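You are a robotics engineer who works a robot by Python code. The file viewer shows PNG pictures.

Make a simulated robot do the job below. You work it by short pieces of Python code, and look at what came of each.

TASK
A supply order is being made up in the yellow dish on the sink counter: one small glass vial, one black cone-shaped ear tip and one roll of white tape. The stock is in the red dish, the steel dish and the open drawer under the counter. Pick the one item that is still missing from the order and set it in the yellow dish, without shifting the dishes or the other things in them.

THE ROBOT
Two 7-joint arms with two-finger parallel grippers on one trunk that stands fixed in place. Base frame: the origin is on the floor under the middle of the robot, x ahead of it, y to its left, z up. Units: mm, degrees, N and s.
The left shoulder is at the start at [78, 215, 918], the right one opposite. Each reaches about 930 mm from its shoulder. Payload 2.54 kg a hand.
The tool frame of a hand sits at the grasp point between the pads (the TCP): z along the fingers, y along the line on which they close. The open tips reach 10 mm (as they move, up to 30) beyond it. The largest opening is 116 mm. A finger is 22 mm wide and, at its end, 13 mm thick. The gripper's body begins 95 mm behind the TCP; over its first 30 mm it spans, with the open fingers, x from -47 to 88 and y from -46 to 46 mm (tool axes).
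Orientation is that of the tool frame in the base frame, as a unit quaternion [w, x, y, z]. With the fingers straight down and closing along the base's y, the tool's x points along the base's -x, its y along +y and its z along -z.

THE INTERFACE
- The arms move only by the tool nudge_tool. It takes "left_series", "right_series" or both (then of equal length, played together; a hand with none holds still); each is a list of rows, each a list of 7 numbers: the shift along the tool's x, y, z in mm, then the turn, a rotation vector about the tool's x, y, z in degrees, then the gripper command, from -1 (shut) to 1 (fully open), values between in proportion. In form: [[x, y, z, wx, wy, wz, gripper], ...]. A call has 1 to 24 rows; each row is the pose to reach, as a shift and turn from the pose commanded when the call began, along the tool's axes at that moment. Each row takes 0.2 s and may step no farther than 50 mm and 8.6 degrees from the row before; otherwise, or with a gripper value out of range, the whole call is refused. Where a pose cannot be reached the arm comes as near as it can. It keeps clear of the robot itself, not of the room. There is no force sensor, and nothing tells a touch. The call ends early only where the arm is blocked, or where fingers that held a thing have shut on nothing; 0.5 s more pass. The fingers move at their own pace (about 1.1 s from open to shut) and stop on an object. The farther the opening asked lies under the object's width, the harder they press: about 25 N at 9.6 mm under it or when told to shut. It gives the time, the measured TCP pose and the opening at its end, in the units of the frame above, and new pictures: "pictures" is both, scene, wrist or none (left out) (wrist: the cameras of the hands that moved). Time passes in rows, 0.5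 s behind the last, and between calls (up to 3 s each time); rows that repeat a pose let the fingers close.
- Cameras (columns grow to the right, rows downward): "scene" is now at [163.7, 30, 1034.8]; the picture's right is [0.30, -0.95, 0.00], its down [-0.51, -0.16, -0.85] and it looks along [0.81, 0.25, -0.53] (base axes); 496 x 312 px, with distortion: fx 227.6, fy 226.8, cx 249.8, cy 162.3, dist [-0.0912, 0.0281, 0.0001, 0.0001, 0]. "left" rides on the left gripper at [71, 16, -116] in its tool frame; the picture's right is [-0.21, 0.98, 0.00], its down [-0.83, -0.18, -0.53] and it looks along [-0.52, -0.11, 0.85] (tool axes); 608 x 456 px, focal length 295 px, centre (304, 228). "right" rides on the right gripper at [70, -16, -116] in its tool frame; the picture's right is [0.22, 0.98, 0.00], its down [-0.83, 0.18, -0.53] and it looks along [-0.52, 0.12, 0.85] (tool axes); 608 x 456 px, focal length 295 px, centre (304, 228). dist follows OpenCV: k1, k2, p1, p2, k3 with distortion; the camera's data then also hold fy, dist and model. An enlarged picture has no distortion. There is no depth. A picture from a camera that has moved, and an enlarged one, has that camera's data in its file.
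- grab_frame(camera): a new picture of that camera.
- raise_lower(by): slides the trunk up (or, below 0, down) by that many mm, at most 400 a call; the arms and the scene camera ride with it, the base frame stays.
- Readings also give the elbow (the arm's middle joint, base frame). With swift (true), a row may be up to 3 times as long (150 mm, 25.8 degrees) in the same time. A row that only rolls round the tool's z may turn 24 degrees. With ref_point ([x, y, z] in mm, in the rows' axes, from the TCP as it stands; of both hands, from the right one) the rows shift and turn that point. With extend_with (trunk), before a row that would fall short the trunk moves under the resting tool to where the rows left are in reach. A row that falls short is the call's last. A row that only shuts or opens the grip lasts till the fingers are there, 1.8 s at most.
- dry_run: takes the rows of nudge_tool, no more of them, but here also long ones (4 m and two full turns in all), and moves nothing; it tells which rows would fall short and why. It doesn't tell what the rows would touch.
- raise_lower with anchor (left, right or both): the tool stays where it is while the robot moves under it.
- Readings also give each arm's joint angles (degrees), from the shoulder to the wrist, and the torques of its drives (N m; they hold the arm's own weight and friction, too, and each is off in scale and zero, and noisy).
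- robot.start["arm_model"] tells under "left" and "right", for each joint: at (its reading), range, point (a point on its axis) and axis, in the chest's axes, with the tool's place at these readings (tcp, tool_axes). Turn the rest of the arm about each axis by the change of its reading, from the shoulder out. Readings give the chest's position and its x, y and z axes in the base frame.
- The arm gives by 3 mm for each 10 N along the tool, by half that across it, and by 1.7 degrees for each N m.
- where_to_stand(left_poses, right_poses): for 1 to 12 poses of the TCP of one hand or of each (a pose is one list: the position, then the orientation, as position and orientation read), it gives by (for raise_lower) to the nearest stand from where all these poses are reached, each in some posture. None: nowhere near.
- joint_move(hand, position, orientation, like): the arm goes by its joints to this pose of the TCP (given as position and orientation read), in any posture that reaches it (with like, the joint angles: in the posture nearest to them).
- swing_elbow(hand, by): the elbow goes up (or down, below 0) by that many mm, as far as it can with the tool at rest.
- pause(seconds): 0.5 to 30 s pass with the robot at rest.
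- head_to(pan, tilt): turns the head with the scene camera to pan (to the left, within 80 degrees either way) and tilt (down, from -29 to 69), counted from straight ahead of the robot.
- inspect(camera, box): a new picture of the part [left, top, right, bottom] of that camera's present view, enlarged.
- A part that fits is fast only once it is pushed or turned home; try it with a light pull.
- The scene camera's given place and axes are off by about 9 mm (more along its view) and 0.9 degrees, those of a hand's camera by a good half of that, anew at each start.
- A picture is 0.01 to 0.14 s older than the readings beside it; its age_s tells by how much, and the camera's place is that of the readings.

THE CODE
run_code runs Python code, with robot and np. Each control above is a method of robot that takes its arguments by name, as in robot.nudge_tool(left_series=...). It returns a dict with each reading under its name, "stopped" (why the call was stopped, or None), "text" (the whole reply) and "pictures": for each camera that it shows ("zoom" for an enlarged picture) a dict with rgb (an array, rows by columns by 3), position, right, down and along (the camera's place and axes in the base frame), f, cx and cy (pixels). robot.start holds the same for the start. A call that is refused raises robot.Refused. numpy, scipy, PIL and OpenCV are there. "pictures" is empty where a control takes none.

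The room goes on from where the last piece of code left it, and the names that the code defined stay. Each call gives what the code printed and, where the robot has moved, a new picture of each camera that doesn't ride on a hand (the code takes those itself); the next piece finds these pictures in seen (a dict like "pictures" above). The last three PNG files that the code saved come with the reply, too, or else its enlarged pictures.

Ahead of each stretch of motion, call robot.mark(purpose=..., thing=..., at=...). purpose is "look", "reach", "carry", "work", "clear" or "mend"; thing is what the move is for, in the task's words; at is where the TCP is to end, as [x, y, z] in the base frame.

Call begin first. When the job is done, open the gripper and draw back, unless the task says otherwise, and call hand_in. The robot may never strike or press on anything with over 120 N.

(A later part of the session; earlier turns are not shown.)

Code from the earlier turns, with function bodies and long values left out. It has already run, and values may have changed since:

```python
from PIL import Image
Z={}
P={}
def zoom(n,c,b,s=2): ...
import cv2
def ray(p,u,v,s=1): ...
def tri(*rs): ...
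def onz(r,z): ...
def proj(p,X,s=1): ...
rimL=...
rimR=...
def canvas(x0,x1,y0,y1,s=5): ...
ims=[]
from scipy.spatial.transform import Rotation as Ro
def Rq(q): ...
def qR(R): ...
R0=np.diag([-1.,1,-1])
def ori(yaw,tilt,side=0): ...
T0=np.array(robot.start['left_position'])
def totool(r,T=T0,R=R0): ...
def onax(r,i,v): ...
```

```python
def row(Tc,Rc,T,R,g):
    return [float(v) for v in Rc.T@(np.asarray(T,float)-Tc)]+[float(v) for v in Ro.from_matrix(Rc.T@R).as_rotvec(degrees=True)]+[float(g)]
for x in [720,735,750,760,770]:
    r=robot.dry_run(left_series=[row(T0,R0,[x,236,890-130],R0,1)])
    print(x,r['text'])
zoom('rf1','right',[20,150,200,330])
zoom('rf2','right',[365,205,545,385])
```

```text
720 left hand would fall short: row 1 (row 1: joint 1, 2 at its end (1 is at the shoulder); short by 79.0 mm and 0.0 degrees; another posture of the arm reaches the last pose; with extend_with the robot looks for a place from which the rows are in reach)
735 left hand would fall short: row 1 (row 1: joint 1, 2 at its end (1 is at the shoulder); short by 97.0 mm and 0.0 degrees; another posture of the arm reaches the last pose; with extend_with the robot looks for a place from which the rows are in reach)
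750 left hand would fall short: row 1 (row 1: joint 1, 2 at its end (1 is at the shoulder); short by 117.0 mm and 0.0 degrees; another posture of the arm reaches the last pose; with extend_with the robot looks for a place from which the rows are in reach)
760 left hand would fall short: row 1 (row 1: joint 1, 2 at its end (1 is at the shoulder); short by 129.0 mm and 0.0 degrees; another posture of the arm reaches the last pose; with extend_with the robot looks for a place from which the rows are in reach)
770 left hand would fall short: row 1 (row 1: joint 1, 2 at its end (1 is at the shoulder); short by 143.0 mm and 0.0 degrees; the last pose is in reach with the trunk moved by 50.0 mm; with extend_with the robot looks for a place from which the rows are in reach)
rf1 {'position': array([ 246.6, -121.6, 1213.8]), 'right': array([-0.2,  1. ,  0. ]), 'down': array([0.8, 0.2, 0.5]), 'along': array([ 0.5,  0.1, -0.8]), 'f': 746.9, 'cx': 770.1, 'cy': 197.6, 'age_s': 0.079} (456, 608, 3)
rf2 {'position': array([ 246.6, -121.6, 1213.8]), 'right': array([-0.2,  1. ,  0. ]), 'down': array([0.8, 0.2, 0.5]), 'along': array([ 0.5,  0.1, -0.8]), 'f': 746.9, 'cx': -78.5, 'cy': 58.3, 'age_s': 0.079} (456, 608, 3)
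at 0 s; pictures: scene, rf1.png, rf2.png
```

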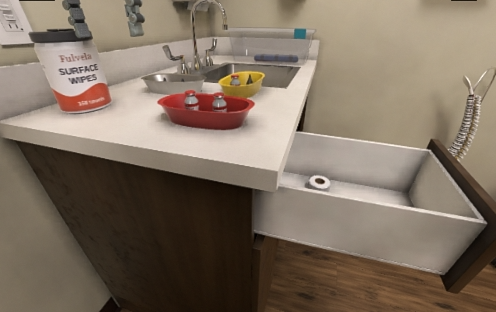

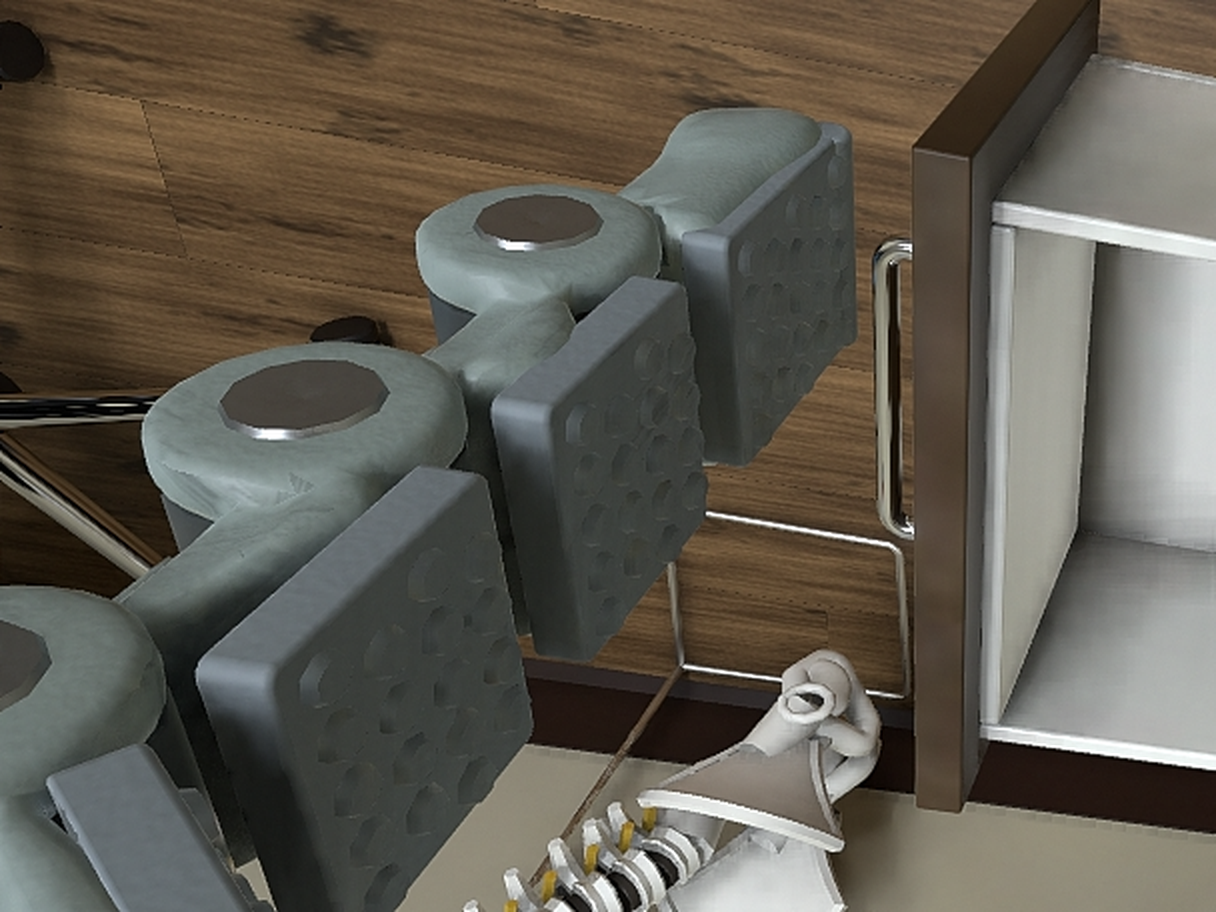

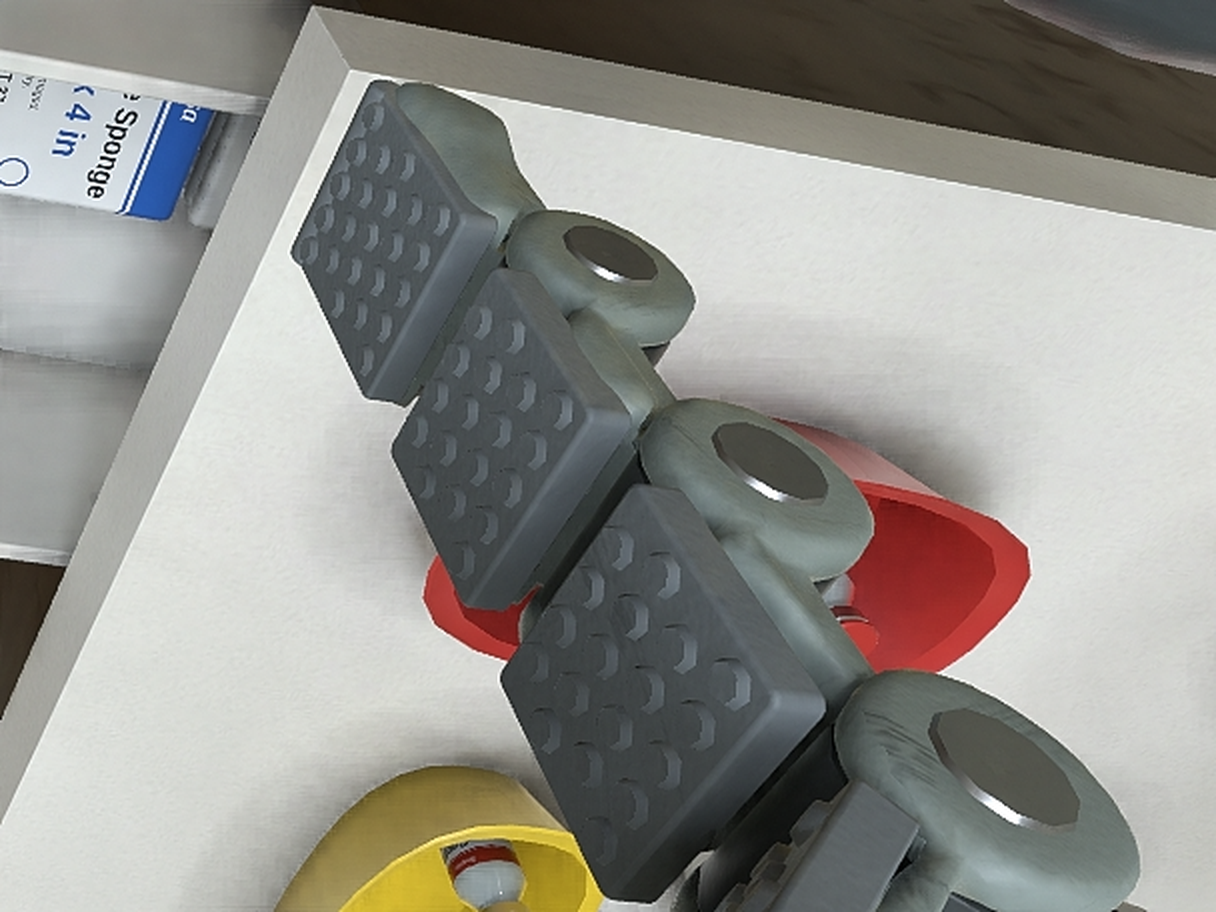

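```python
S=P['scene']
print('backsplash foot',[onz(ray(S,u,v,2),855) for u,v in [(0,243),(100,212),(240,165),(440,112)]])
print('wall/floor',[onz(ray(S,u,v,2),0) for u,v in [(240,615)]], 'cab side/wall', [onax(ray(S,u,v,2),0,450) for u,v in [(28,282),(120,430),(222,595)]])
print('tub foot',[onz(ray(S,u,v,2),855) for u,v in [(120,215),(140,225),(175,225),(210,216),(224,203)]])
print('tub foot L',[onz(ray(P['left'],u,v,2),855) for u,v in [(862,328),(830,280),(828,210),(860,140),(920,95),(990,78)]])
print('tub top',[onax(ray(S,u,v,2),0,520) for u,v in [(58,66),(120,60),(185,68)]])
print('red vials',tri(ray(P['left'],177,428,2),ray(Z['all'],280,160)),tri(ray(P['left'],300,403,2),ray(Z['all'],194,151)))
M=robot.start['arm_model']['left']
at=np.array(M['at']);rng=np.array(M['range']);pt=np.array(M['point']);axs=np.array(M['axis']);axs/=np.linalg.norm(axs,axis=1)[:,None]
def fk(q,chest=(48.3,0.7,918.3)):
    R=np.eye(3);t=np.zeros(3);pts=[]
    for i in range(7):
        pts.append(R@pt[i]+t)
        Ri=Ro.from_rotvec(axs[i]*np.radians(q[i]-at[i])).as_matrix()
        t=R@(pt[i]-Ri@pt[i])+t;R=R@Ri
    return R@np.array(M['tcp'])+t+chest,R@np.array(M['tool_axes']).T,np.array(pts)+chest
from scipy.optimize import least_squares
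def ik(T,R,q0,chest=(48.3,0.7,918.3),w=0.02):
    def f(q):
        a,b,_=fk(q,chest);return np.r_[a-T,3*Ro.from_matrix(b.T@R).as_rotvec(degrees=True),w*(q-q0)]
    s=least_squares(f,np.clip(q0,rng[:,0]+.1,rng[:,1]-.1),bounds=(rng[:,0],rng[:,1]));return s.x,np.linalg.norm(s.fun[:6])
print(fk(at))
ch=(48.3,.7,1048)
for q0 in [[110,20,-100,50,100,-90,0],[110,20,-100,50,-80,90,0],[90,20,-90,50,90,-90,0],[70,10,-20,50,0,-90,0]]:
    for T in [[656,-6,700],[656,-6,950],[785,236,890]]:
        q,e=ik(np.array(T),ori(-45,15),np.array(q0,float),ch);print(T,q,round(e,1),fk(q,ch)[2][3])
```

```text
backsplash foot [array([433.2, 721.1, 855. ]), array([549.4, 722.2, 855. ]), array([821.8, 737.6, 855. ]), array([1592. ,  676.2,  855. ])]
wall/floor [array([427.6, 705. ,   0. ])] cab side/wall [array([450. , 756.5, 791.2]), array([450. , 755.2, 526.8]), array([450. , 780. ,  -5.6])]
tub foot [array([547.3, 678.9, 855. ]), array([525. , 610.9, 855. ]), array([536.8, 563.9, 855. ]), array([575.2, 546.9, 855. ]), array([624.6, 573.8, 855. ])]
tub foot L [array([589.8, 533.8, 855. ]), array([561.4, 518.3, 855. ]), array([528.5, 517.9, 855. ]), array([502.5, 532.1, 855. ]), array([490.8, 556.5, 855. ]), array([490.8, 584.4, 855. ])]
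tub top [array([ 520. ,  626.7, 1029.8]), array([ 520. ,  531.9, 1034. ]), array([ 520. ,  449.1, 1025.6])]
red vials (array([545.9, 211.9, 917.4]), array([3.2, 3.2])) (array([546. , 272.5, 918.4]), array([3.2, 3.2]))
(array([ 528.7,  414.6, 1028. ]), array([[-1.,  0.,  0.],
       [ 0.,  1.,  0.],
       [-0.,  0., -1.]]), array([[  78.3,  151.3,  918.3],
       [  78.3,  215.7,  918.3],
       [ 111.7,  286.3,  988.5],
       [ 207.6,  442.2, 1152.6],
       [ 309.3,  444.2, 1196.1],
       [ 528.6,  414.6, 1263. ],
       [ 528.7,  414.6, 1208. ]]))
[656, -6, 700] [  86.2   17.  -104.6   73.6   87.4  -59.3   13.3] 0.0 [ 417.6  299.7 1020.7]
[656, -6, 950] [106.7  17.8 -95.2  73.  102.6 -79.9  10.3] 0.0 [ 403.8  303.7 1144. ]
[785, 236, 890] [ 97.5  22.5 -95.4  34.9 104.2 -81.7 -33. ] 0.0 [ 406.6  331.5 1089.6]
[656, -6, 700] [ 107.8    1.2 -147.    71.4  -38.6   34.6  172. ] 8.1 [ 416.8  212.3 1139.3]
[656, -6, 950] [ 132.     4.4 -140.6   73.   -30.5   56.3  172. ] 0.0 [ 348.6  229.8 1270.9]
[785, 236, 890] [ 100.3   22.  -104.8   34.8  -67.3   79.2  146.1] 0.0 [ 405.6  329.  1102.2]
[656, -6, 700] [ 78.1  18.1 -91.4  73.5  77.4 -67.3  12.1] 0.0 [409.8 305.6 977.8]
[656, -6, 950] [ 98.7  17.6 -82.1  73.   92.  -87.7  11.3] 0.0 [ 413.6  302.7 1102.1]
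[785, 236, 890] [ 94.   22.5 -83.5  34.9  93.6 -85.  -32.5] 0.0 [ 408.3  331.4 1073.4]
[656, -6, 700] [ 43.6  -3.2 -26.7  73.6  21.5 -99.3 -14.6] 0.0 [331.8 187.3 807.4]
[656, -6, 950] [  74.2    3.3  -37.4   73.    50.6 -115.     2. ] 0.0 [419.6 223.9 968.1]
[785, 236, 890] [  78.9    8.7   -9.7   34.9   23.4 -102.6  -43.3] 0.0 [ 422.2  265.1 1000.7]
at 0 s; pictures: none, as the robot has not moved
```

```python
robot.mark(purpose='look',thing='free space for the left arm over the sink counter',at=[float(v) for v in T0])
r=robot.head_to(pan=48,tilt=5);S2=r['pictures']['scene']
im=Image.fromarray(S2['rgb']);im.resize((992,624),Image.LANCZOS).save('s2.png');print({k:v for k,v in S2.items() if k!='rgb'})
```

```text
{'position': array([ 138.1,   77.6, 1084.4]), 'right': array([ 0.7, -0.7,  0. ]), 'down': array([-0.1, -0.1, -1. ]), 'along': array([ 0.7,  0.7, -0.1]), 'f': 227.6, 'cx': 249.8, 'cy': 162.3, 'fy': 226.8, 'dist': array([-0.1,  0. ,  0. ,  0. ,  0. ]), 'model': 'radial', 'age_s': 0.086}
at 1 s; pictures: scene, s2.png
```

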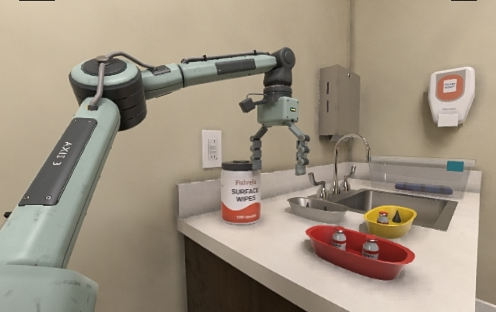

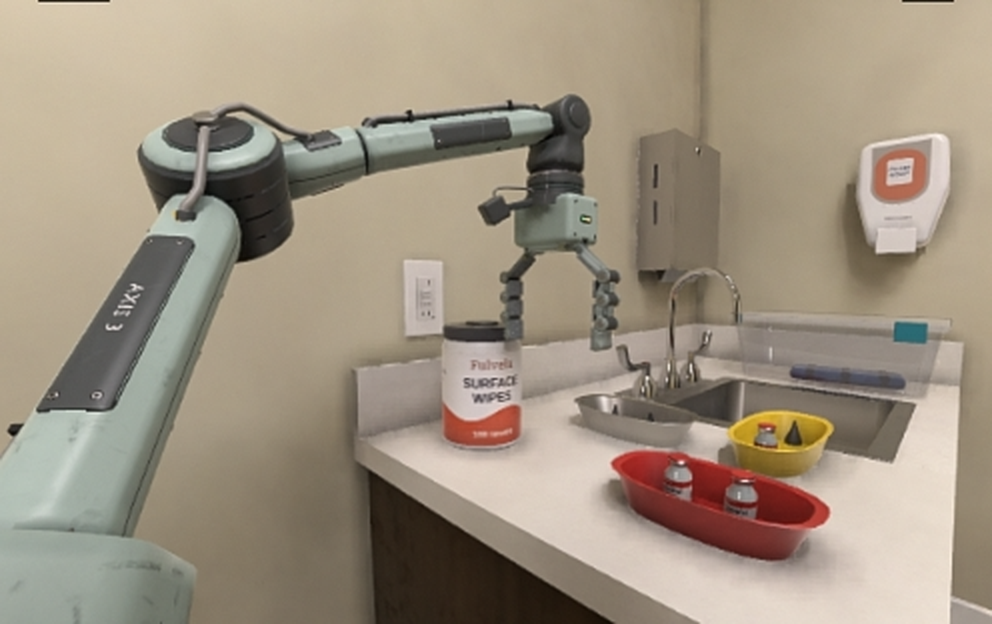

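```python
zoom('s2h','scene',[215,85,345,180])
zoom('s2y','scene',[350,195,430,245])
zoom('s2r','scene',[300,215,420,290])
```

```text
s2h {'position': array([ 138.1,   77.6, 1084.4]), 'right': array([ 0.7, -0.7,  0. ]), 'down': array([-0.1, -0.1, -1. ]), 'along': array([ 0.7,  0.7, -0.1]), 'f': 726.5, 'cx': 148.2, 'cy': 253.9, 'age_s': 0.086} (312, 496, 3)
s2y {'position': array([ 138.1,   77.6, 1084.4]), 'right': array([ 0.7, -0.7,  0. ]), 'down': array([-0.1, -0.1, -1. ]), 'along': array([ 0.7,  0.7, -0.1]), 'f': 1268.5, 'cx': -569.1, 'cy': -182.8, 'age_s': 0.086} (312, 496, 3)
s2r {'position': array([ 138.1,   77.6, 1084.4]), 'right': array([ 0.7, -0.7,  0. ]), 'down': array([-0.1, -0.1, -1. ]), 'along': array([ 0.7,  0.7, -0.1]), 'f': 850.9, 'cx': -186.3, 'cy': -199.7, 'age_s': 0.086} (312, 496, 3)
at 1 s; pictures: s2h.png, s2y.png, s2r.png
```

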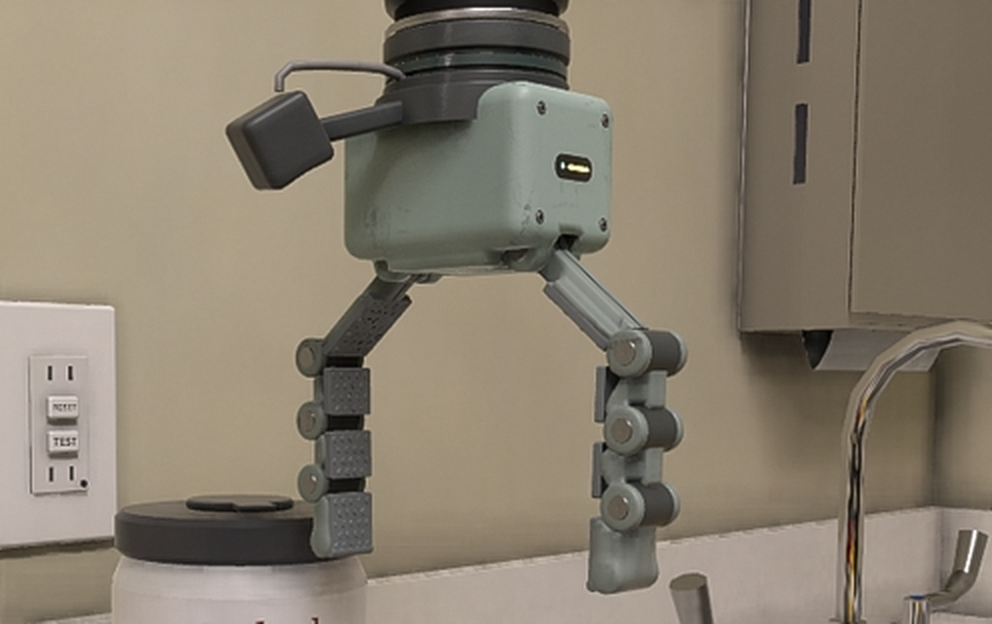

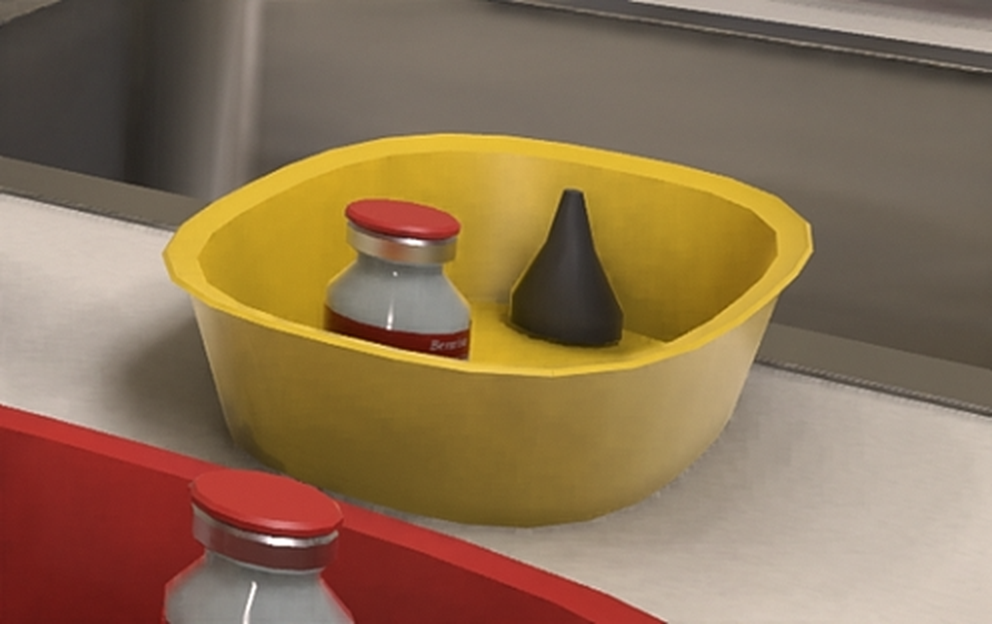

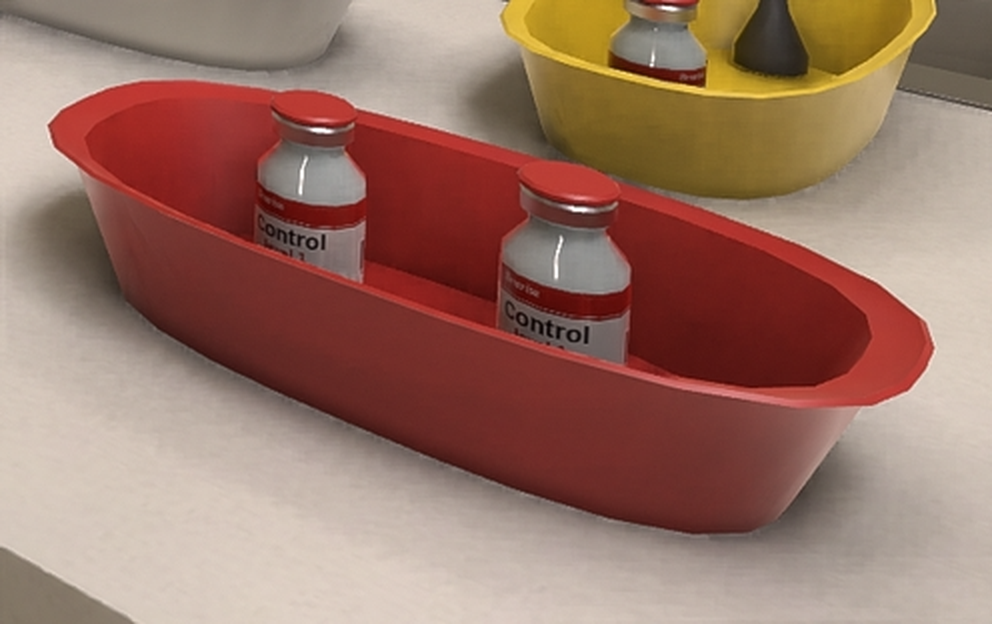

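```python
TR0=np.array(robot.start['right_position']);RR0=Rq(robot.start['right_orientation'])
Z['L']=P['left'];Z['R']=P['right'];Z['S']=P['scene'];Z['S2']=S2
camof=dict(y='s',d='s',all='s',ly='l',ry='r',rd='r',sf='s',lf1='l',lf2='l',rf1='r',rf2='r',s2h='s',s2y='s',s2r='s',L='l',R='r',S='s',S2='s')
obs={ # pixel coordinates at 2x
'vial':[('ly',438,404),('ry',765,448),('y',376,260),('s2y',403,215)],
'tip':[('ly',697,718),('ry',467,663),('y',554,250),('s2y',573,191)],
'tape':[('rd',548,604),('d',486,320)],
'cc':[('rf2',350,70),('S',556,345)],
'ccb':[('rf2',313,7),('d',40,432)],
'dn':[('R',393,382),('S',972,444)],
'df':[('R',389,589),('S',860,301)],
'dff':[('rf1',1079,530),('S',817,386)],
'sink':[('R',701,785),('ly',268,666),('S2',893,462)],
'rv1':[('lf1',243,125),('all',560,320),('s2r',568,181)],
'rv2':[('lf1',555,58),('all',388,302),('s2r',313,105)],
}
fobs=[('lf1',499,244,0,-1,'l'),('lf1',332,441,1,-1,'l'),('lf1',78,733,2,-1,'l'),('lf2',630,171,0,1,'l'),('lf2',862,320,1,1,'l'),
('rf1',538,218,0,-1,'r'),('rf1',304,395,1,-1,'r'),('rf2',611,251,0,1,'r'),('rf2',771,459,1,1,'r'),('rf2',1005,766,2,1,'r'),
('s2h',309,482,0,1,'l'),('s2h',306,420,1,1,'l'),('s2h',305,357,2,1,'l'),('s2h',619,507,0,-1,'l'),('s2h',621,431,1,-1,'l'),('s2h',624,353,2,-1,'l'),
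('sf',186,188,0,1,'l'),('sf',132,46,1,1,'l'),('sf',733,187,0,-1,'l'),('sf',699,32,1,-1,'l')]
tobs=[('lf1',750,80,1,-1,'l'),('lf1',838,260,-1,-1,'l'),('lf2',320,104,1,1,'l'),('lf2',317,322,-1,1,'l'),('rf1',850,128,1,-1,'r'),('rf1',857,340,-1,-1,'r'),('rf2',372,82,1,1,'r'),('rf2',291,255,-1,1,'r')]
CAL={k:np.zeros(6) for k in 'slr'}
def cpic(n,cal=None):
    p=dict(Z[n]);c=(cal or CAL)[camof[n]]
    B=np.stack([p['right'],p['down'],p['along']],1)
    p['position']=np.array(p['position'])+B@c[:3];B=B@Ro.from_rotvec(c[3:],degrees=True).as_matrix()
    p['right'],p['down'],p['along']=B.T;return p
def cray(n,u,v,cal=None):return ray(cpic(n,cal),u,v,2)
def ang(p,u,v,X,s=.06):
    o,d=ray(p,u,v,2);e=(X-o);L=np.linalg.norm(e);sg=np.hypot(np.hypot(np.radians(s),0.7/p['f']),.4/L)
    return (e/L-d)/sg
HT={'l':(T0,R0),'r':(TR0,RR0)}
def BA():
    names=list(obs)
    def f(x):
        cal={k:x[6*i:6*i+6] for i,k in enumerate('slr')};pc={n:cpic(n,cal) for n in camof};r=[]
        r+= [cal['s']/[4,4,8,.55,.55,.55],cal['l']/[2.5,2.5,4.5,.3,.3,.3],cal['r']/[2.5,2.5,4.5,.3,.3,.3]]
        pins=x[18:27].reshape(3,3);tp=x[27:30];X=x[30:].reshape(-1,3)
        r+=[(tp-[10.5,58,10])/[1,.7,1.5],(pins[:,0]-12.5)/2]
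        for n,u,v,i,s,h in fobs:r.append(ang(pc[n],u,v,HT[h][0]+HT[h][1]@(pins[i]*[1,s,1])))
        for n,u,v,a,s,h in tobs:r.append(ang(pc[n],u,v,HT[h][0]+HT[h][1]@(tp*[a,s,1])))
        for k,nm in enumerate(names):
            for n,u,v in obs[nm]:r.append(ang(pc[n],u,v,X[k]))
        D=dict(zip(names,X));r.append([(D['rv1'][2]-D['rv2'][2])/.3,(D['rv1'][2]-D['vial'][2])/1.,(D['cc'][2]-D['sink'][2]+.5)/1.5])
        return np.concatenate(r)
    x0=np.r_[np.zeros(18),[12,72,-14,12,72,-38,12,72,-62],[10.5,58,10],np.concatenate([tri(*[ray(Z[n],u,v,2) for n,u,v in obs[k]])[0] for k in names])]
    s=least_squares(f,x0,loss='soft_l1');x=s.x
    for i,k in enumerate('slr'):CAL[k]=x[6*i:6*i+6];print(k,[round(float(v),2) for v in CAL[k]])
    print('cost',s.cost,len(s.fun),np.abs(s.fun).max(),'pins',x[18:30])
    sd=np.sqrt(np.diag(np.linalg.inv(s.jac.T@s.jac)))[30:].reshape(-1,3)
    D=dict(zip(names,x[30:].reshape(-1,3)))
    for k,e in zip(D,sd):print(k,D[k],e)
    return D
D=BA()
```

```text
s [-3.35, -1.16, 0.63, -0.29, 0.65, -0.02]
l [-1.76, 5.6, 1.08, -0.15, -0.01, 0.06]
r [4.38, -3.98, -1.77, -0.01, 0.7, 0.58]
cost 11.468939029861662 198 2.328678164746924 pins [ 12.3  70.7 -16.6  12.3  71.2 -40.6  12.3  71.9 -64.5  11.   58.3   9.6]
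vial [720.7 240.5 917.2] [1.6 0.8 1.8]
tip [837.5 236.9 898.3] [2.3 0.9 2.1]
tape [630.8  -4.  704.9] [3.6 0.9 3.5]
cc [415.5  69.1 860.6] [1.6 1.  2.5]
ccb [415.2  69.  825. ] [1.9 0.8 2.6]
dn [ 461.4 -229.4  803.9] [2.8 2.2 3.5]
df [ 683.2 -229.   802.2] [6.2 2.8 4.5]
dff [ 677.  -222.8  684. ] [6.3 2.5 6.5]
sink [855.  125.5 861.8] [2.9 1.5 2.4]
rv1 [550.  210.  917.6] [1.1 0.7 1.6]
rv2 [550.  270.1 917.7] [1.  0.7 1.6]
at 1 s; pictures: none, as the robot has not moved
```

```python
rimS=[(164,260),(180,226),(215,200),(310,156),(375,140),(455,133),(555,141),(650,158),(720,175),(775,197),(808,224),(812,252),(785,288),(735,325),(690,352),(630,369),(555,376),(460,372),(370,358),(285,334),(215,307),(176,282)]
inL=[(245,320),(250,268),(283,232),(345,202),(430,187),(540,190),(610,215),(690,270),(765,355),(830,470),(878,580),(895,650),(895,715),(877,755),(830,785),(745,802),(640,802),(570,782),(500,738),(440,680),(375,600),(310,505),(262,405)]
flL=[(378,205),(385,265),(483,447),(520,505),(565,550),(620,582),(668,597),(810,585),(860,555)];flR=[(485,527),(530,515),(575,490),(630,447),(672,400)]
def se(q,c):
    cx,cy,th,a,b,n=c;t=np.radians(th);dx=q[...,0]-cx;dy=q[...,1]-cy
    u=dx*np.cos(t)+dy*np.sin(t);v=-dx*np.sin(t)+dy*np.cos(t)
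    F=(np.abs(u/a)**n+np.abs(v/b)**n)**(1/n)+1e-9
    g=F**(1-n)*np.hypot(np.abs(u/a)**(n-1)/a,np.abs(v/b)**(n-1)/b)
    return (F-1)/(g+1e-9)
rr=[cray('ly',*p) for p in rimL]+[cray('ry',*p) for p in rimR]+[cray('s2y',*p) for p in rimS]
s=least_squares(lambda x:se(np.array([onz(r,x[6]) for r in rr]),x[:6]),[780,238,0,98,50,2.6,900]);RIM=s.x;print('rim',RIM,s.fun.std())
s=least_squares(lambda x:se(np.array([onz(cray('ly',*p),RIM[6]) for p in inL]),np.r_[RIM[:3],x]),[90,46,2.6]);RIN=s.x;print('inner',RIN,s.fun.std())
rr=[cray('ly',*p) for p in flL]+[cray('ry',*p) for p in flR]
s=least_squares(lambda x:se(np.array([onz(r,x[2]) for r in rr]),np.r_[RIM[:3],x[:2],RIM[5]]),[72,37,863]);FL=s.x;print('floor',FL,s.fun.std())
print('tape',[onz(cray('rd',u,v),705) for u,v in [(446,600),(650,604),(553,519),(543,681),(499,606),(598,606)]])
print('vial',[onax(cray('s2y',u,v),0,720.7) for u,v in [(345,213),(460,225),(327,292),(470,312),(357,258),(441,270)]])
print('tip',[onax(cray('s2y',u,v),0,837.5) for u,v in [(510,320),(622,333),(511,295),(622,305),(550,235),(594,240)]])
print('tape height',[(z,onz(cray('rd',555,467),z)) for z in (675,680,685)])
print('sponges',[onz(cray('rd',u,v),695) for u,v in [(180,358),(588,425),(642,445),(1030,508)]])
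print('far wall foot',[onz(cray('rd',u,v),681) for u,v in [(0,612),(990,768)]],'top',[onz(cray('R',u,v),803) for u,v in [(392,587),(695,627)]])
```

```text
rim [779.3 238.5  -1.7  97.8  51.4   2.7 899.7] 0.6105734855310093
inner [87.  45.7  2.7] 1.0925596023661115
floor [ 71.8  37.9 864.1] 0.44202105832456506
tape [array([634.5, -29.6, 705. ]), array([625.5,  21.2, 705. ]), array([604.4,  -9. , 705. ]), array([655.4,   0.4, 705. ]), array([633.7, -16.1, 705. ]), array([628.7,   8.4, 705. ])]
vial [array([720.7, 251.1, 915.3]), array([720.7, 230. , 917.9]), array([720.7, 253.7, 897.5]), array([720.7, 227.3, 900.3]), array([720.7, 248.4, 906.3]), array([720.7, 232.9, 907.7])]
tip [array([837.5, 248.1, 863.6]), array([837.5, 225.3, 866.7]), array([837.5, 248.2, 869.8]), array([837.5, 225.7, 873.4]), array([837.5, 241. , 886.6]), array([837.5, 232. , 887.6])]
tape height [(675, array([609.5,  -5.8, 675. ])), (680, array([606.1,  -6.9, 680. ])), (685, array([602.7,  -7.9, 685. ]))]
sponges [array([ 582.5, -106. ,  695. ]), array([581.9,  -5. , 695. ]), array([585.1,   9.5, 695. ]), array([584.3, 110.3, 695. ])]
far wall foot [array([ 680.2, -139.8,  681. ]), array([681. , 134.8, 681. ])] top [array([ 679.5, -225.8,  803. ]), array([677.1,  74. , 803. ])]
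at 1 s; pictures: none, as the robot has not moved
```

```python
def fingerpts(w):
    # z measured from the tips (0) backwards (negative)
    pr=[(0,0),(5,0),(10,0),(13,-3),(13,-10),(13,-18)]+[(0,-z) for z in range(5,80,5)]
    for cy,cz,r in [(12.5,-26.2,7.8),(13,-50.2,8.2),(13.6,-74,8.6)]:
        pr+=[(cy+r*np.cos(a),cz+r*np.sin(a)) for a in np.radians(np.arange(0,360,30))]
    pr+=[(17,-38),(17,-62)]
    return np.array([(x,s*(w/2+y),z) for y,z in pr for s in(-1,1) for x in np.linspace(-1,1,5)*(12.3 if z<-18 and y>0 else 11)])
def dishd(Q):
    h=np.clip((Q[:,2]-FL[2])/(RIM[6]-FL[2]),0,1)
    d=-se(Q,(RIM[0],RIM[1],RIM[2],FL[0]+h*(RIN[0]-FL[0]),FL[1]+h*(RIN[1]-FL[1]),2.7))
    up=np.maximum(Q[:,2]-RIM[6],0)
    return np.where(up>0,np.hypot(np.maximum(d,0),up),d).min()
def revd(Q,c,zs,rs):
    d=np.hypot(Q[:,0]-c[0],Q[:,1]-c[1])-np.interp(Q[:,2],zs,rs);up=np.maximum(Q[:,2]-zs[-1],0)
    return np.where(up>0,np.hypot(np.maximum(d,0),up),d).min()
def clear(Q):
    return np.array([dishd(Q),revd(Q,D['vial'],[864,900,907,917],[13.5,13.5,10.7,10.7]),revd(Q,D['tip'],[864,872,887,898],[11.5,11.5,4.6,2])])
sh=np.array([78.3,215.7,918.3+130])
for yaw in [-60,-55,-50,-45,-40,-35,-30,-20,0,20,30,35,40,45,50,55,60]:
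    out=[]
    for t in [10,14,18]:
        R=ori(yaw,t);best=None
        for x in range(772,792,2):
            for y in range(233,245):
                # tips' centre 11 mm over the floor; pad line passes the tape axis 17 mm over the floor
                tip=np.array([x,y,864+17])+R[:,2]*6
                c=clear(tip+fingerpts(57)@R.T)
                if best is None or c.min()>best[0]:best=(c.min(),x,y,c,np.linalg.norm(tip-R[:,2]*(235+24)-sh))
        out.append('t%d c%.1f (%d,%d) reach %.0f'%(t,best[0],best[1],best[2],best[4]))
    print(yaw,' | '.join(out))
```

```text
-60 t10 c6.3 (784,236) reach 691 | t14 c5.2 (786,236) reach 686 | t18 c4.1 (786,233) reach 678
-55 t10 c4.7 (784,236) reach 688 | t14 c4.2 (778,236) reach 673 | t18 c3.7 (782,235) reach 668
-50 t10 c2.6 (784,236) reach 685 | t14 c2.2 (778,236) reach 668 | t18 c1.7 (782,235) reach 662
-45 t10 c0.9 (784,236) reach 682 | t14 c0.4 (776,236) reach 662 | t18 c0.0 (782,235) reach 657
-40 t10 c-0.7 (784,236) reach 679 | t14 c-1.0 (776,236) reach 658 | t18 c-1.4 (782,235) reach 652
-35 t10 c-1.9 (784,236) reach 676 | t14 c-2.3 (776,236) reach 655 | t18 c-2.6 (784,235) reach 649
-30 t10 c-3.1 (790,236) reach 680 | t14 c-3.2 (776,236) reach 651 | t18 c-3.5 (788,235) reach 649
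-20 t10 c-4.3 (778,237) reach 664 | t14 c-3.9 (780,236) reach 650 | t18 c-4.4 (772,236) reach 626
0 t10 c-3.6 (780,239) reach 663 | t14 c-3.8 (782,239) reach 648 | t18 c-4.1 (782,239) reach 630
20 t10 c-4.0 (786,240) reach 671 | t14 c-3.8 (780,241) reach 649 | t18 c-4.3 (790,241) reach 642
30 t10 c-2.7 (780,241) reach 669 | t14 c-2.7 (784,241) reach 657 | t18 c-3.2 (776,242) reach 634
35 t10 c-1.4 (780,241) reach 671 | t14 c-1.6 (780,241) reach 656 | t18 c-2.1 (780,242) reach 642
40 t10 c0.0 (784,241) reach 677 | t14 c-0.2 (776,241) reach 656 | t18 c-0.7 (784,242) reach 650
45 t10 c1.7 (788,241) reach 684 | t14 c1.6 (776,241) reach 659 | t18 c1.0 (786,242) reach 657
50 t10 c3.8 (774,240) reach 673 | t14 c3.5 (778,241) reach 665 | t18 c3.0 (784,242) reach 660
55 t10 c5.9 (786,241) reach 687 | t14 c5.1 (786,241) reach 678 | t18 c4.5 (788,242) reach 670
60 t10 c5.0 (784,243) reach 689 | t14 c3.9 (788,238) reach 684 | t18 c2.6 (788,241) reach 676
at 1 s; pictures: none, as the robot has not moved
```

```python
ch=(48.3,.7,1048.3)
Rp=ori(25,14);Tpre=np.array([590,-25,1000.])
for q0 in [[106,18,-95,73,102,-80,70],[95,25,-75,73,92,-90,70]]:
    q,e=ik(Tpre,Rp,np.array(q0,float),ch);print(q,e)
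    for s in np.linspace(0,1,11):
        T,R,pp=fk(at+(q-at)*s,ch);print(round(s,1),T,R[:,2],pp[3],pp[5])
    qq=q
    for T,R in [([627,-5,715],Rp),([627,-5,960],ori(35,14)),([780,236,950],ori(55,14)),([783,238,900],ori(55,14))]:
        qq,e=ik(np.array(T),R,qq,ch);print(T,qq,round(e,1),fk(qq,ch)[2][3])
print(robot.dry_run(left_series=[row(T0,R0,Tpre-[0,0,130],Rp,1)])['text'])
```

```text
[117.1   9.9 -98.2  78.3 102.7 -92.9  91.4] 0.004199572745512337
0.0 [ 528.7  414.6 1158. ] [ 0.  0. -1.] [ 207.6  442.2 1282.6] [ 528.6  414.6 1393. ]
0.1 [ 470.1  528.7 1141.9] [ 0.1 -0.1 -1. ] [ 136.5  498.  1247.8] [ 447.9  552.8 1374.6]
0.2 [ 427.   594.8 1078.2] [ 0.2 -0.2 -1. ] [  90.8  538.5 1184.4] [ 389.1  652.4 1302.9]
0.3 [421.8 604.8 992. ] [ 0.2 -0.4 -0.9] [  80.7  561.2 1107.6] [ 377.   700.2 1202. ]
0.4 [456.5 559.6 915. ] [ 0.2 -0.6 -0.8] [ 108.5  564.8 1035.6] [ 417.2  689.6 1106.7]
0.5 [514.4 469.6 871.6] [ 0.1 -0.7 -0.8] [167.2 549.  985.8] [ 493.7  622.7 1048.7]
0.6 [570.2 352.  868.6] [-0.  -0.7 -0.7] [242.9 515.2 970.1] [ 575.5  509.4 1043. ]
0.7 [604.2 227.1 895.7] [-0.1 -0.6 -0.8] [317.7 465.6 992.2] [ 630.4  366.1 1083.3]
0.8 [611.1 114.2 934. ] [-0.1 -0.4 -0.9] [ 374.4  403.5 1047.4] [ 639.   212.8 1145.5]
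0.9 [600.9  27.8 969.2] [-0.  -0.2 -1. ] [ 400.2  332.4 1123.6] [ 602.1   69.1 1200.6]
1.0 [ 590.  -25. 1000.] [ 0.2  0.1 -1. ] [ 389.6  256.5 1204.4] [ 538.5  -48.9 1228. ]
[627, -5, 715] [  93.4    9.2 -112.8   77.3   83.8  -70.    96. ] 0.0 [ 426.6  253.6 1061.3]
[627, -5, 960] [ 112.6    9.2 -100.9   72.7   99.5  -91.7   96.2] 0.0 [ 401.6  252.2 1179. ]
[780, 236, 950] [ 104.5    9.8 -106.2   25.4   95.3  -92.1   68.6] 0.0 [ 416.9  256.5 1129.8]
[783, 238, 900] [ 101.    12.  -106.9   29.7   94.6  -87.8   71.5] 0.0 [ 419.4  269.7 1108.5]
[ 105.6    9.9  -81.9   78.3   88.8 -104.5   92.5] 0.0047059498115295025
0.0 [ 528.7  414.6 1158. ] [ 0.  0. -1.] [ 207.6  442.2 1282.6] [ 528.6  414.6 1393. ]
0.1 [ 469.6  527.8 1141.2] [ 0.1 -0.1 -1. ] [ 140.4  497.7 1247.1] [ 452.2  547.9 1374.7]
0.2 [ 423.4  595.7 1079.3] [ 0.1 -0.2 -1. ] [  96.   538.1 1184.9] [ 395.1  645.5 1307.2]
0.3 [411.1 611.4 993.9] [ 0.1 -0.4 -0.9] [  83.9  561.  1109. ] [ 379.6  695.5 1211. ]
0.4 [437.  575.9 913.5] [ 0.1 -0.5 -0.9] [ 106.8  564.9 1035.5] [ 412.3  691.8 1116.5]
0.5 [489.3 497.8 861.6] [ 0.  -0.6 -0.8] [159.9 549.7 979.9] [ 481.6  634.6 1052.5]
0.6 [547.2 391.  848.3] [-0.1 -0.6 -0.8] [231.7 516.5 954. ] [ 561.9  531.1 1036.3]
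0.7 [591.1 271.6 869.3] [-0.1 -0.5 -0.8] [307.  467.3 962.9] [ 622.8  394.1 1067.3]
0.8 [610.6 155.3 910.8] [-0.1 -0.4 -0.9] [ 370.1  405.1 1004.3] [ 641.3  240.1 1127.8]
0.9 [607.1  54.2 957.4] [-0.  -0.1 -1. ] [ 407.9  333.4 1069.5] [ 609.7   87.1 1190.1]
1.0 [ 590.  -25. 1000.] [ 0.2  0.1 -1. ] [ 412.9  256.5 1144.6] [ 538.5  -48.9 1228. ]
[627, -5, 715] [ 82.7  12.  -96.8  77.2  70.6 -80.9  93.4] 0.0 [ 421.7  269.2 1001.8]
[627, -5, 960] [ 102.3    9.7  -84.9   72.7   85.4 -102.3   96.6] 0.0 [ 418.4  255.1 1124. ]
[780, 236, 950] [101.   10.3 -90.2  25.4  79.9 -95.6  68.5] 0.0 [ 419.9  258.7 1114.7]
[783, 238, 900] [ 96.9  12.6 -90.7  29.7  79.3 -91.9  71.3] 0.0 [ 421.8  272.5 1089.9]
left hand would fall short: row 1 (row 1: joint 2 at its end (1 is at the shoulder); short by 171.0 mm and 10.0 degrees; another posture of the arm reaches the last pose; with extend_with the robot looks for a place from which the rows are in reach)
at 1 s; pictures: scene
```

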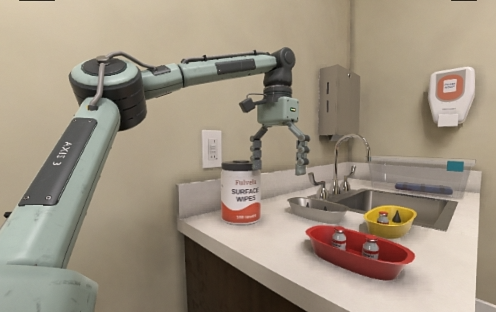

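```python
import itertools,time
dz=np.array([0,0,130]);t0=time.time()
for via in [(400,400,1000),(350,350,980),(300,400,980),(400,300,970),(350,450,960),(300,300,950),(330,400,900)]:
  for Rv in [ori(0,10),ori(0,30)]:
    rows=[row(T0,R0,np.array(via)-dz,Rv,1),row(T0,R0,np.array([590,-25,970])-dz,Rp,1),row(T0,R0,np.array([627,-5,715])-dz,Rp,1)]
    print(via,robot.dry_run(left_series=rows)['text'][:170])
print(time.time()-t0)
```

```text
(400, 400, 1000) left hand would fall short: row 2, 3 (row 2: joint 1, 2 at its end (1 is at the shoulder); short by 131.0 mm and 7.0 degrees; another posture of the arm reaches the last 
(400, 400, 1000) every row is in reach
(350, 350, 980) left hand would fall short: row 2, 3 (row 2: joint 1, 2 at its end (1 is at the shoulder); short by 132.0 mm and 8.0 degrees; another posture of the arm reaches the last 
(350, 350, 980) left hand would fall short: row 1, 2, 3 (row 1: joint 4, 6 at its end (1 is at the shoulder); short by 5.0 mm and 1.0 degrees; another posture of the arm reaches the last
(300, 400, 980) left hand would fall short: row 2, 3 (row 2: joint 1, 2 at its end (1 is at the shoulder); short by 137.0 mm and 7.0 degrees; another posture of the arm reaches the last 
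(300, 400, 980) left hand would fall short: row 2, 3 (row 2: joint 4, 6 at its end (1 is at the shoulder); short by 512.0 mm and 29.0 degrees; another posture of the arm reaches the last
(400, 300, 970) left hand would fall short: row 2, 3 (row 2: joint 1, 2 at its end (1 is at the shoulder); short by 131.0 mm and 8.0 degrees; another posture of the arm reaches the last 
(400, 300, 970) left hand would fall short: row 2, 3 (row 2: joint 1, 2 at its end (1 is at the shoulder); short by 126.0 mm and 9.0 degrees; another posture of the arm reaches the last 
(350, 450, 960) left hand would fall short: row 2, 3 (row 2: joint 1, 2 at its end (1 is at the shoulder); short by 134.0 mm and 6.0 degrees; another posture of the arm reaches the last 
(350, 450, 960) every row is in reach
(300, 300, 950) left hand would fall short: row 1, 2, 3 (row 1: joint 4 at its end (1 is at the shoulder); short by 11.0 mm and 0.0 degrees; another posture of the arm reaches the last p
(300, 300, 950) left hand would fall short: row 1, 2, 3 (row 1: joint 4 at its end (1 is at the shoulder); short by 63.0 mm and 5.0 degrees; another posture of the arm reaches the last p
(330, 400, 900) left hand would fall short: row 2, 3 (row 2: joint 1, 2 at its end (1 is at the shoulder); short by 135.0 mm and 7.0 degrees; another posture of the arm reaches the last 
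(330, 400, 900) left hand would fall short: row 1, 2, 3 (row 1: joint 4, 6 at its end (1 is at the shoulder); short by 18.0 mm and 2.0 degrees; another posture of the arm reaches the las
2.3667500019073486
at 1 s; pictures: scene
```

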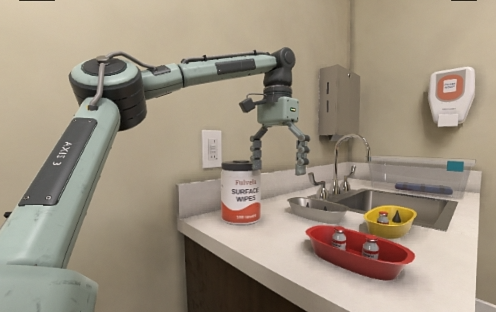

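```python
robot.mark(purpose='reach',thing='roll of white tape',at=[529,415,1160])
r=robot.raise_lower(by=132);print(r['text'])
Tc=np.array(r['left_position']);Rc=Rq(r['left_orientation'])
def bez(Ps,s):
    Ps=[np.asarray(p,float) for p in Ps]
    while len(Ps)>1:Ps=[a*(1-s)+b*s for a,b in zip(Ps,Ps[1:])]
    return Ps[0]
def gw(w):return w/58-1
def steps(rows):
    A=np.vstack([np.zeros(7),rows]);Rs=Ro.from_rotvec(A[:,3:6],degrees=True)
    return np.linalg.norm(np.diff(A[:,:3],axis=0),axis=1).max().round(1),np.degrees((Rs[:-1].inv()*Rs[1:]).magnitude()).max().round(1)
def path1(c1,c2,lean,end=(598,-20,930),n=22):
    ps=[]
    for s in np.arange(1,n+1)/n:
        v=bez([[*Tc,0,0],[*c1,0,lean],[*c2,10,lean*.7],[*end,25,14]],s);ps.append((v[:3],ori(v[3],v[4]),gw(116-42*s)))
    return ps
for c1,c2 in [((520,300,1080),(570,0,1060)),((470,360,1050),(540,20,1060)),((430,400,1020),(500,50,1050)),((380,430,1000),(450,100,1040)),((340,450,980),(420,150,1020))]:
    for lean in [25,40,55]:
        ps=path1(c1,c2,lean);rows=[row(Tc,Rc,*p) for p in ps]
        print(c1,lean,steps(rows),robot.dry_run(left_series=rows+[row(Tc,Rc,[627,-5,715],Rp,0)])['text'][:110])
```

```text
clock: 3.5
left_position: [529.3, 414.8, 1159.7]
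left_orientation: [0.0, 0.0, 1.0, 0.0]
left_width: 116.0
left_joint angles: [-25.4, 137.8, 36.5, 65.9, 129.1, -106.7, 7.6]
left_joint torques: [11.97, 9.58, 6.11, -5.06, 0.12, 0.21, -0.11]
left_elbow: [204.9, 440.6, 1285.3]
right_position: [316.8, -107.1, 1228.6]
right_orientation: [0.0, 0.001, 1.0, 0.002]
right_width: 116.0
right_joint angles: [147.7, 34.6, -86.8, 96.6, -34.1, 115.1, -103.0]
right_joint torques: [10.32, -2.84, 5.33, -5.74, 0.33, -0.05, 0.03]
right_elbow: [236.1, -397.5, 1302.5]
trunk travel left (down, up): [-287.0, 2.0]
chest position: [47.5, 0.0, 1049.9]
chest axes: [[1.0, 0.0, -0.0002], [0.0, 1.0, 0.0], [0.0002, 0.0, 1.0]]
head pan, tilt: [47.9, 4.9]
(520, 300, 1080) 25 (np.float64(27.1), np.float64(3.2)) left hand would fall short: row 14, 15, 16, 17, 18, 19, 20, 21, 22, 23 (row 14: joint 1, 2 at its end (1 is at
(520, 300, 1080) 40 (np.float64(27.1), np.float64(5.1)) left hand would fall short: row 14, 15, 16, 17, 18, 19, 20, 21, 22, 23 (row 14: joint 2 at its end (1 is at th
(520, 300, 1080) 55 (np.float64(27.1), np.float64(7.1)) left hand would fall short: row 15, 16, 17, 18, 19, 20, 21, 22, 23 (row 15: joint 2 at its end (1 is at the sh
(470, 360, 1050) 25 (np.float64(27.8), np.float64(3.2)) left hand would fall short: row 15, 16, 17, 18, 19, 20, 21, 22, 23 (row 15: joint 2 at its end (1 is at the sh
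(470, 360, 1050) 40 (np.float64(27.8), np.float64(5.1)) left hand would fall short: row 16, 17, 18, 19, 20, 21, 22, 23 (row 16: joint 1, 2 at its end (1 is at the sho
(470, 360, 1050) 55 (np.float64(27.8), np.float64(7.1)) left hand would fall short: row 16, 17, 18, 19, 20, 21, 22, 23 (row 16: joint 1, 2 at its end (1 is at the sho
(430, 400, 1020) 25 (np.float64(28.5), np.float64(3.2)) left hand would fall short: row 17, 18, 19, 20, 21, 22, 23 (row 17: joint 1, 2 at its end (1 is at the shoulde
(430, 400, 1020) 40 (np.float64(28.5), np.float64(5.1)) left hand would fall short: row 17, 18, 19, 20, 21, 22, 23 (row 17: joint 1, 2 at its end (1 is at the shoulde
(430, 400, 1020) 55 (np.float64(28.5), np.float64(7.1)) left hand would fall short: row 17, 18, 19, 20, 21, 22, 23 (row 17: joint 2 at its end (1 is at the shoulder);
(380, 430, 1000) 25 (np.float64(30.3), np.float64(3.2)) left hand would fall short: row 18, 19, 20, 21, 22, 23 (row 18: joint 1, 2 at its end (1 is at the shoulder); 
(380, 430, 1000) 40 (np.float64(30.3), np.float64(5.1)) left hand would fall short: row 18, 19, 20, 21, 22, 23 (row 18: joint 1, 2 at its end (1 is at the shoulder); 
(380, 430, 1000) 55 (np.float64(30.3), np.float64(7.1)) left hand would fall short: row 18, 19, 20, 21, 22, 23 (row 18: joint 2 at its end (1 is at the shoulder); sho
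(340, 450, 980) 25 (np.float64(35.6), np.float64(3.2)) left hand would fall short: row 19, 20, 21, 22, 23 (row 19: joint 1, 2 at its end (1 is at the shoulder); shor
(340, 450, 980) 40 (np.float64(35.6), np.float64(5.1)) left hand would fall short: row 19, 20, 21, 22, 23 (row 19: joint 1, 2 at its end (1 is at the shoulder); shor
(340, 450, 980) 55 (np.float64(35.6), np.float64(7.1)) left hand would fall short: row 18, 19, 20, 21, 22, 23 (row 18: joint 1, 2 at its end (1 is at the shoulder);
at 4 s; pictures: scene
```

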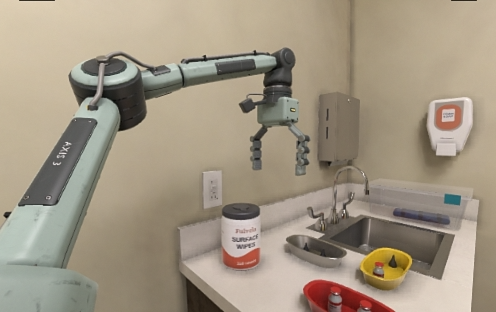

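```python
from scipy.interpolate import CubicSpline
def spl(keys,n):
    K=np.array(keys,float);d=np.r_[0,np.cumsum(np.linalg.norm(np.diff(K[:,:3],axis=0),axis=1)**.5)]
    cs=CubicSpline(d,K,bc_type='natural');tt=np.linspace(0,d[-1],400);V=cs(tt)
    L=np.r_[0,np.cumsum(np.linalg.norm(np.diff(V[:,:3],axis=0),axis=1))]
    L=.5*L/L[-1]+.5*tt/tt[-1]
    return cs(np.interp(np.arange(1,n+1)/n,L,tt))
res=[];t0=time.time()
for x,y,z,lean in itertools.product([400,440,480],[360,400,440],[980,1020],[20,32,44]):
    V=spl([[*Tc,0,0,116],[x,y,z,0,lean,100],[598,-20,950,25,14,74]],22)
    rows=[row(Tc,Rc,v[:3],ori(v[3],v[4]),gw(v[5])) for v in V]
    tx=robot.dry_run(left_series=rows+[row(Tc,Rc,[627,-5,715],Rp,0)])['text']
    res.append((x,y,z,lean,tx.startswith('every')))
print([r[:4] for r in res if r[4]],time.time()-t0)
```

```text
[(480, 400, 980, 44), (480, 440, 980, 44), (480, 440, 1020, 44)] 7.920140743255615
at 4 s; pictures: scene
```

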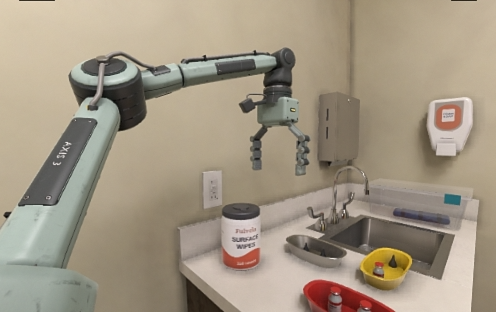

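```python
def mk(x,y,z,lean,side,n=23):
    V=spl([[*Tc,0,0,0,116],[x,y,z,0,lean,side,100],[598,-20,950,25,14,0,74]],n)
    return V,[row(Tc,Rc,v[:3],ori(v[3],v[4],v[5]),gw(v[6])) for v in V]
res={};t0=time.time()
G=[[470,500,530],[300,340,380,420],[990,1020],[36,44,52],[0,-15,-30]]
for k in itertools.product(*G):
    V,rows=mk(*k)
    res[k]=robot.dry_run(left_series=rows+[row(Tc,Rc,[627,-5,715],Rp,0)])['text'].startswith('every')
for side in G[4]:
  for z in G[2]:
    print('side',side,'z',z)
    for lean in G[3]:
        print('  lean',lean,' | '.join('x%d '%x+''.join('#' if res[(x,y,z,lean,side)] else '.' for y in G[1]) for x in G[0]))
print(time.time()-t0)
```

```text
side 0 z 990
  lean 36 x470 .... | x500 .... | x530 ....
  lean 44 x470 ...# | x500 ...# | x530 ....
  lean 52 x470 .... | x500 ..## | x530 ...#
side 0 z 1020
  lean 36 x470 .... | x500 .... | x530 ....
  lean 44 x470 ...# | x500 .... | x530 ....
  lean 52 x470 .... | x500 ...# | x530 ....
side -15 z 990
  lean 36 x470 ...# | x500 .... | x530 ....
  lean 44 x470 ..## | x500 ...# | x530 ....
  lean 52 x470 ...# | x500 .### | x530 ..##
side -15 z 1020
  lean 36 x470 .... | x500 .... | x530 ....
  lean 44 x470 ...# | x500 .... | x530 ....
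  lean 52 x470 ...# | x500 ..## | x530 ...#
side -30 z 990
  lean 36 x470 ...# | x500 .... | x530 ....
  lean 44 x470 .### | x500 ..## | x530 ....
  lean 52 x470 ...# | x500 .### | x530 ..##
side -30 z 1020
  lean 36 x470 .... | x500 .... | x530 ....
  lean 44 x470 ..## | x500 .... | x530 ....
  lean 52 x470 ...# | x500 ..## | x530 ...#
29.348815441131592
at 4 s; pictures: scene
```

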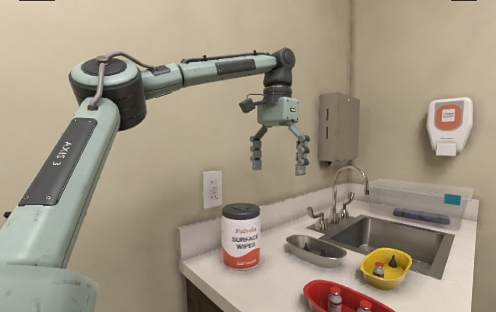

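```python
def handpts(w):
    f=fingerpts(w)+[0,0,28]
    b=np.array([(x,y,z) for x in(-47,0,45,88) for y in(-46,0,46) for z in(-95,-130,-180)]+[(x,y,-260) for x in(-35,35) for y in(-35,35)])
    return np.vstack([f,b])
def boxd(Q,lo,hi):return np.linalg.norm(np.maximum(np.maximum(np.array(lo)-Q,Q-np.array(hi)),0),axis=1).min()
def env(T,R,w):
    Q=T+handpts(w)@R.T
    return np.array([revd(Q,(560,580),[861,1042],[75,75]),boxd(Q,(495,135,861),(605,345,918)),boxd(Q,(415,69,0),(1500,745,861))])
def mk(x,y,z,lean,side,n=23):
    V=spl([[*Tc,0,0,0,116],[x,y,z,0,lean,side,100],[530,190,990,12,33,side*.6,84],[600,-20,935,25,14,0,72]],n)
    return V,[row(Tc,Rc,v[:3],ori(v[3],v[4],v[5]),gw(v[6])) for v in V]
rs=np.random.RandomState(0)
for k in [(485,400,990,47,-18),(480,405,990,46,-22),(480,410,985,46,-15),(475,400,980,45,-22)]:
    ok=[]
    for j in range(6):
        V,rows=mk(*(np.array(k)+(j>0)*rs.randn(5)*[5,5,5,1.5,1.5]))
        ok.append(robot.dry_run(left_series=rows+[row(Tc,Rc,[627,-5,715],Rp,0)])['text'].startswith('every'))
    V,rows=mk(*k);print(k,ok,steps(rows),np.min([env(v[:3],ori(*v[3:6]),v[6]) for v in V],0))
print(V)
```

```text
(485, 400, 990, 47, -18) [False, True, False, True, False, True] (np.float64(29.7), np.float64(8.6)) [21.6 20.2 58.5]
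(480, 405, 990, 46, -22) [True, False, True, False, False, False] (np.float64(30.2), np.float64(8.7)) [21.2 17.1 58.3]
(480, 410, 985, 46, -15) [True, False, False, True, False, False] (np.float64(30.8), np.float64(8.1)) [17.1 20.8 58.8]
(475, 400, 980, 45, -22) [True, False, True, True, True, True] (np.float64(30.8), np.float64(8.2)) [24.5 11.8 58.7]
[[ 519.3  418.7 1130.8   -0.3    7.3   -3.7  114. ]
 [ 509.4  422.1 1102.2   -0.7   14.6   -7.3  112. ]
 [ 500.   424.4 1074.1   -0.9   21.7  -10.8  109.9]
 [ 491.2  424.9 1046.9   -1.1   28.6  -14.2  107.7]
 [ 483.6  422.4 1021.3   -1.1   35.   -17.4  105.4]
 [ 477.8  415.4  998.6   -0.8   40.6  -20.   102.9]
 [ 475.   401.8  981.3   -0.1   44.7  -21.9  100.3]
 [ 476.4  381.2  972.2    1.    46.6  -22.6   97.7]
 [ 480.9  356.5  969.7    2.4   46.7  -22.3   95.3]
 [ 487.3  329.8  971.3    3.9   45.5  -21.4   93.1]
 [ 494.9  302.   975.     5.5   43.6  -20.    91. ]
 [ 503.3  273.6  979.6    7.1   41.2  -18.5   89.1]
 [ 512.2  245.   984.2    8.8   38.5  -16.7   87.3]
 [ 521.4  216.2  988.    10.4   35.6  -14.9   85.6]
 [ 530.7  187.7  990.1   12.1   32.8  -13.1   83.9]
 [ 539.9  159.7  989.7   13.8   30.   -11.2   82.2]
 [ 549.   132.4  986.8   15.5   27.4   -9.5   80.6]
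 [ 557.9  105.7  981.7   17.1   24.9   -7.8   79.1]
 [ 566.5   79.6  974.7   18.7   22.6   -6.2   77.6]
 [ 575.1   54.2  966.1   20.3   20.3   -4.6   76.2]
 [ 583.5   29.2  956.4   21.9   18.2   -3.    74.8]
 [ 591.8    4.5  945.9   23.4   16.1   -1.5   73.4]
 [ 600.   -20.   935.    25.    14.     0.    72. ]]
at 4 s; pictures: scene
```

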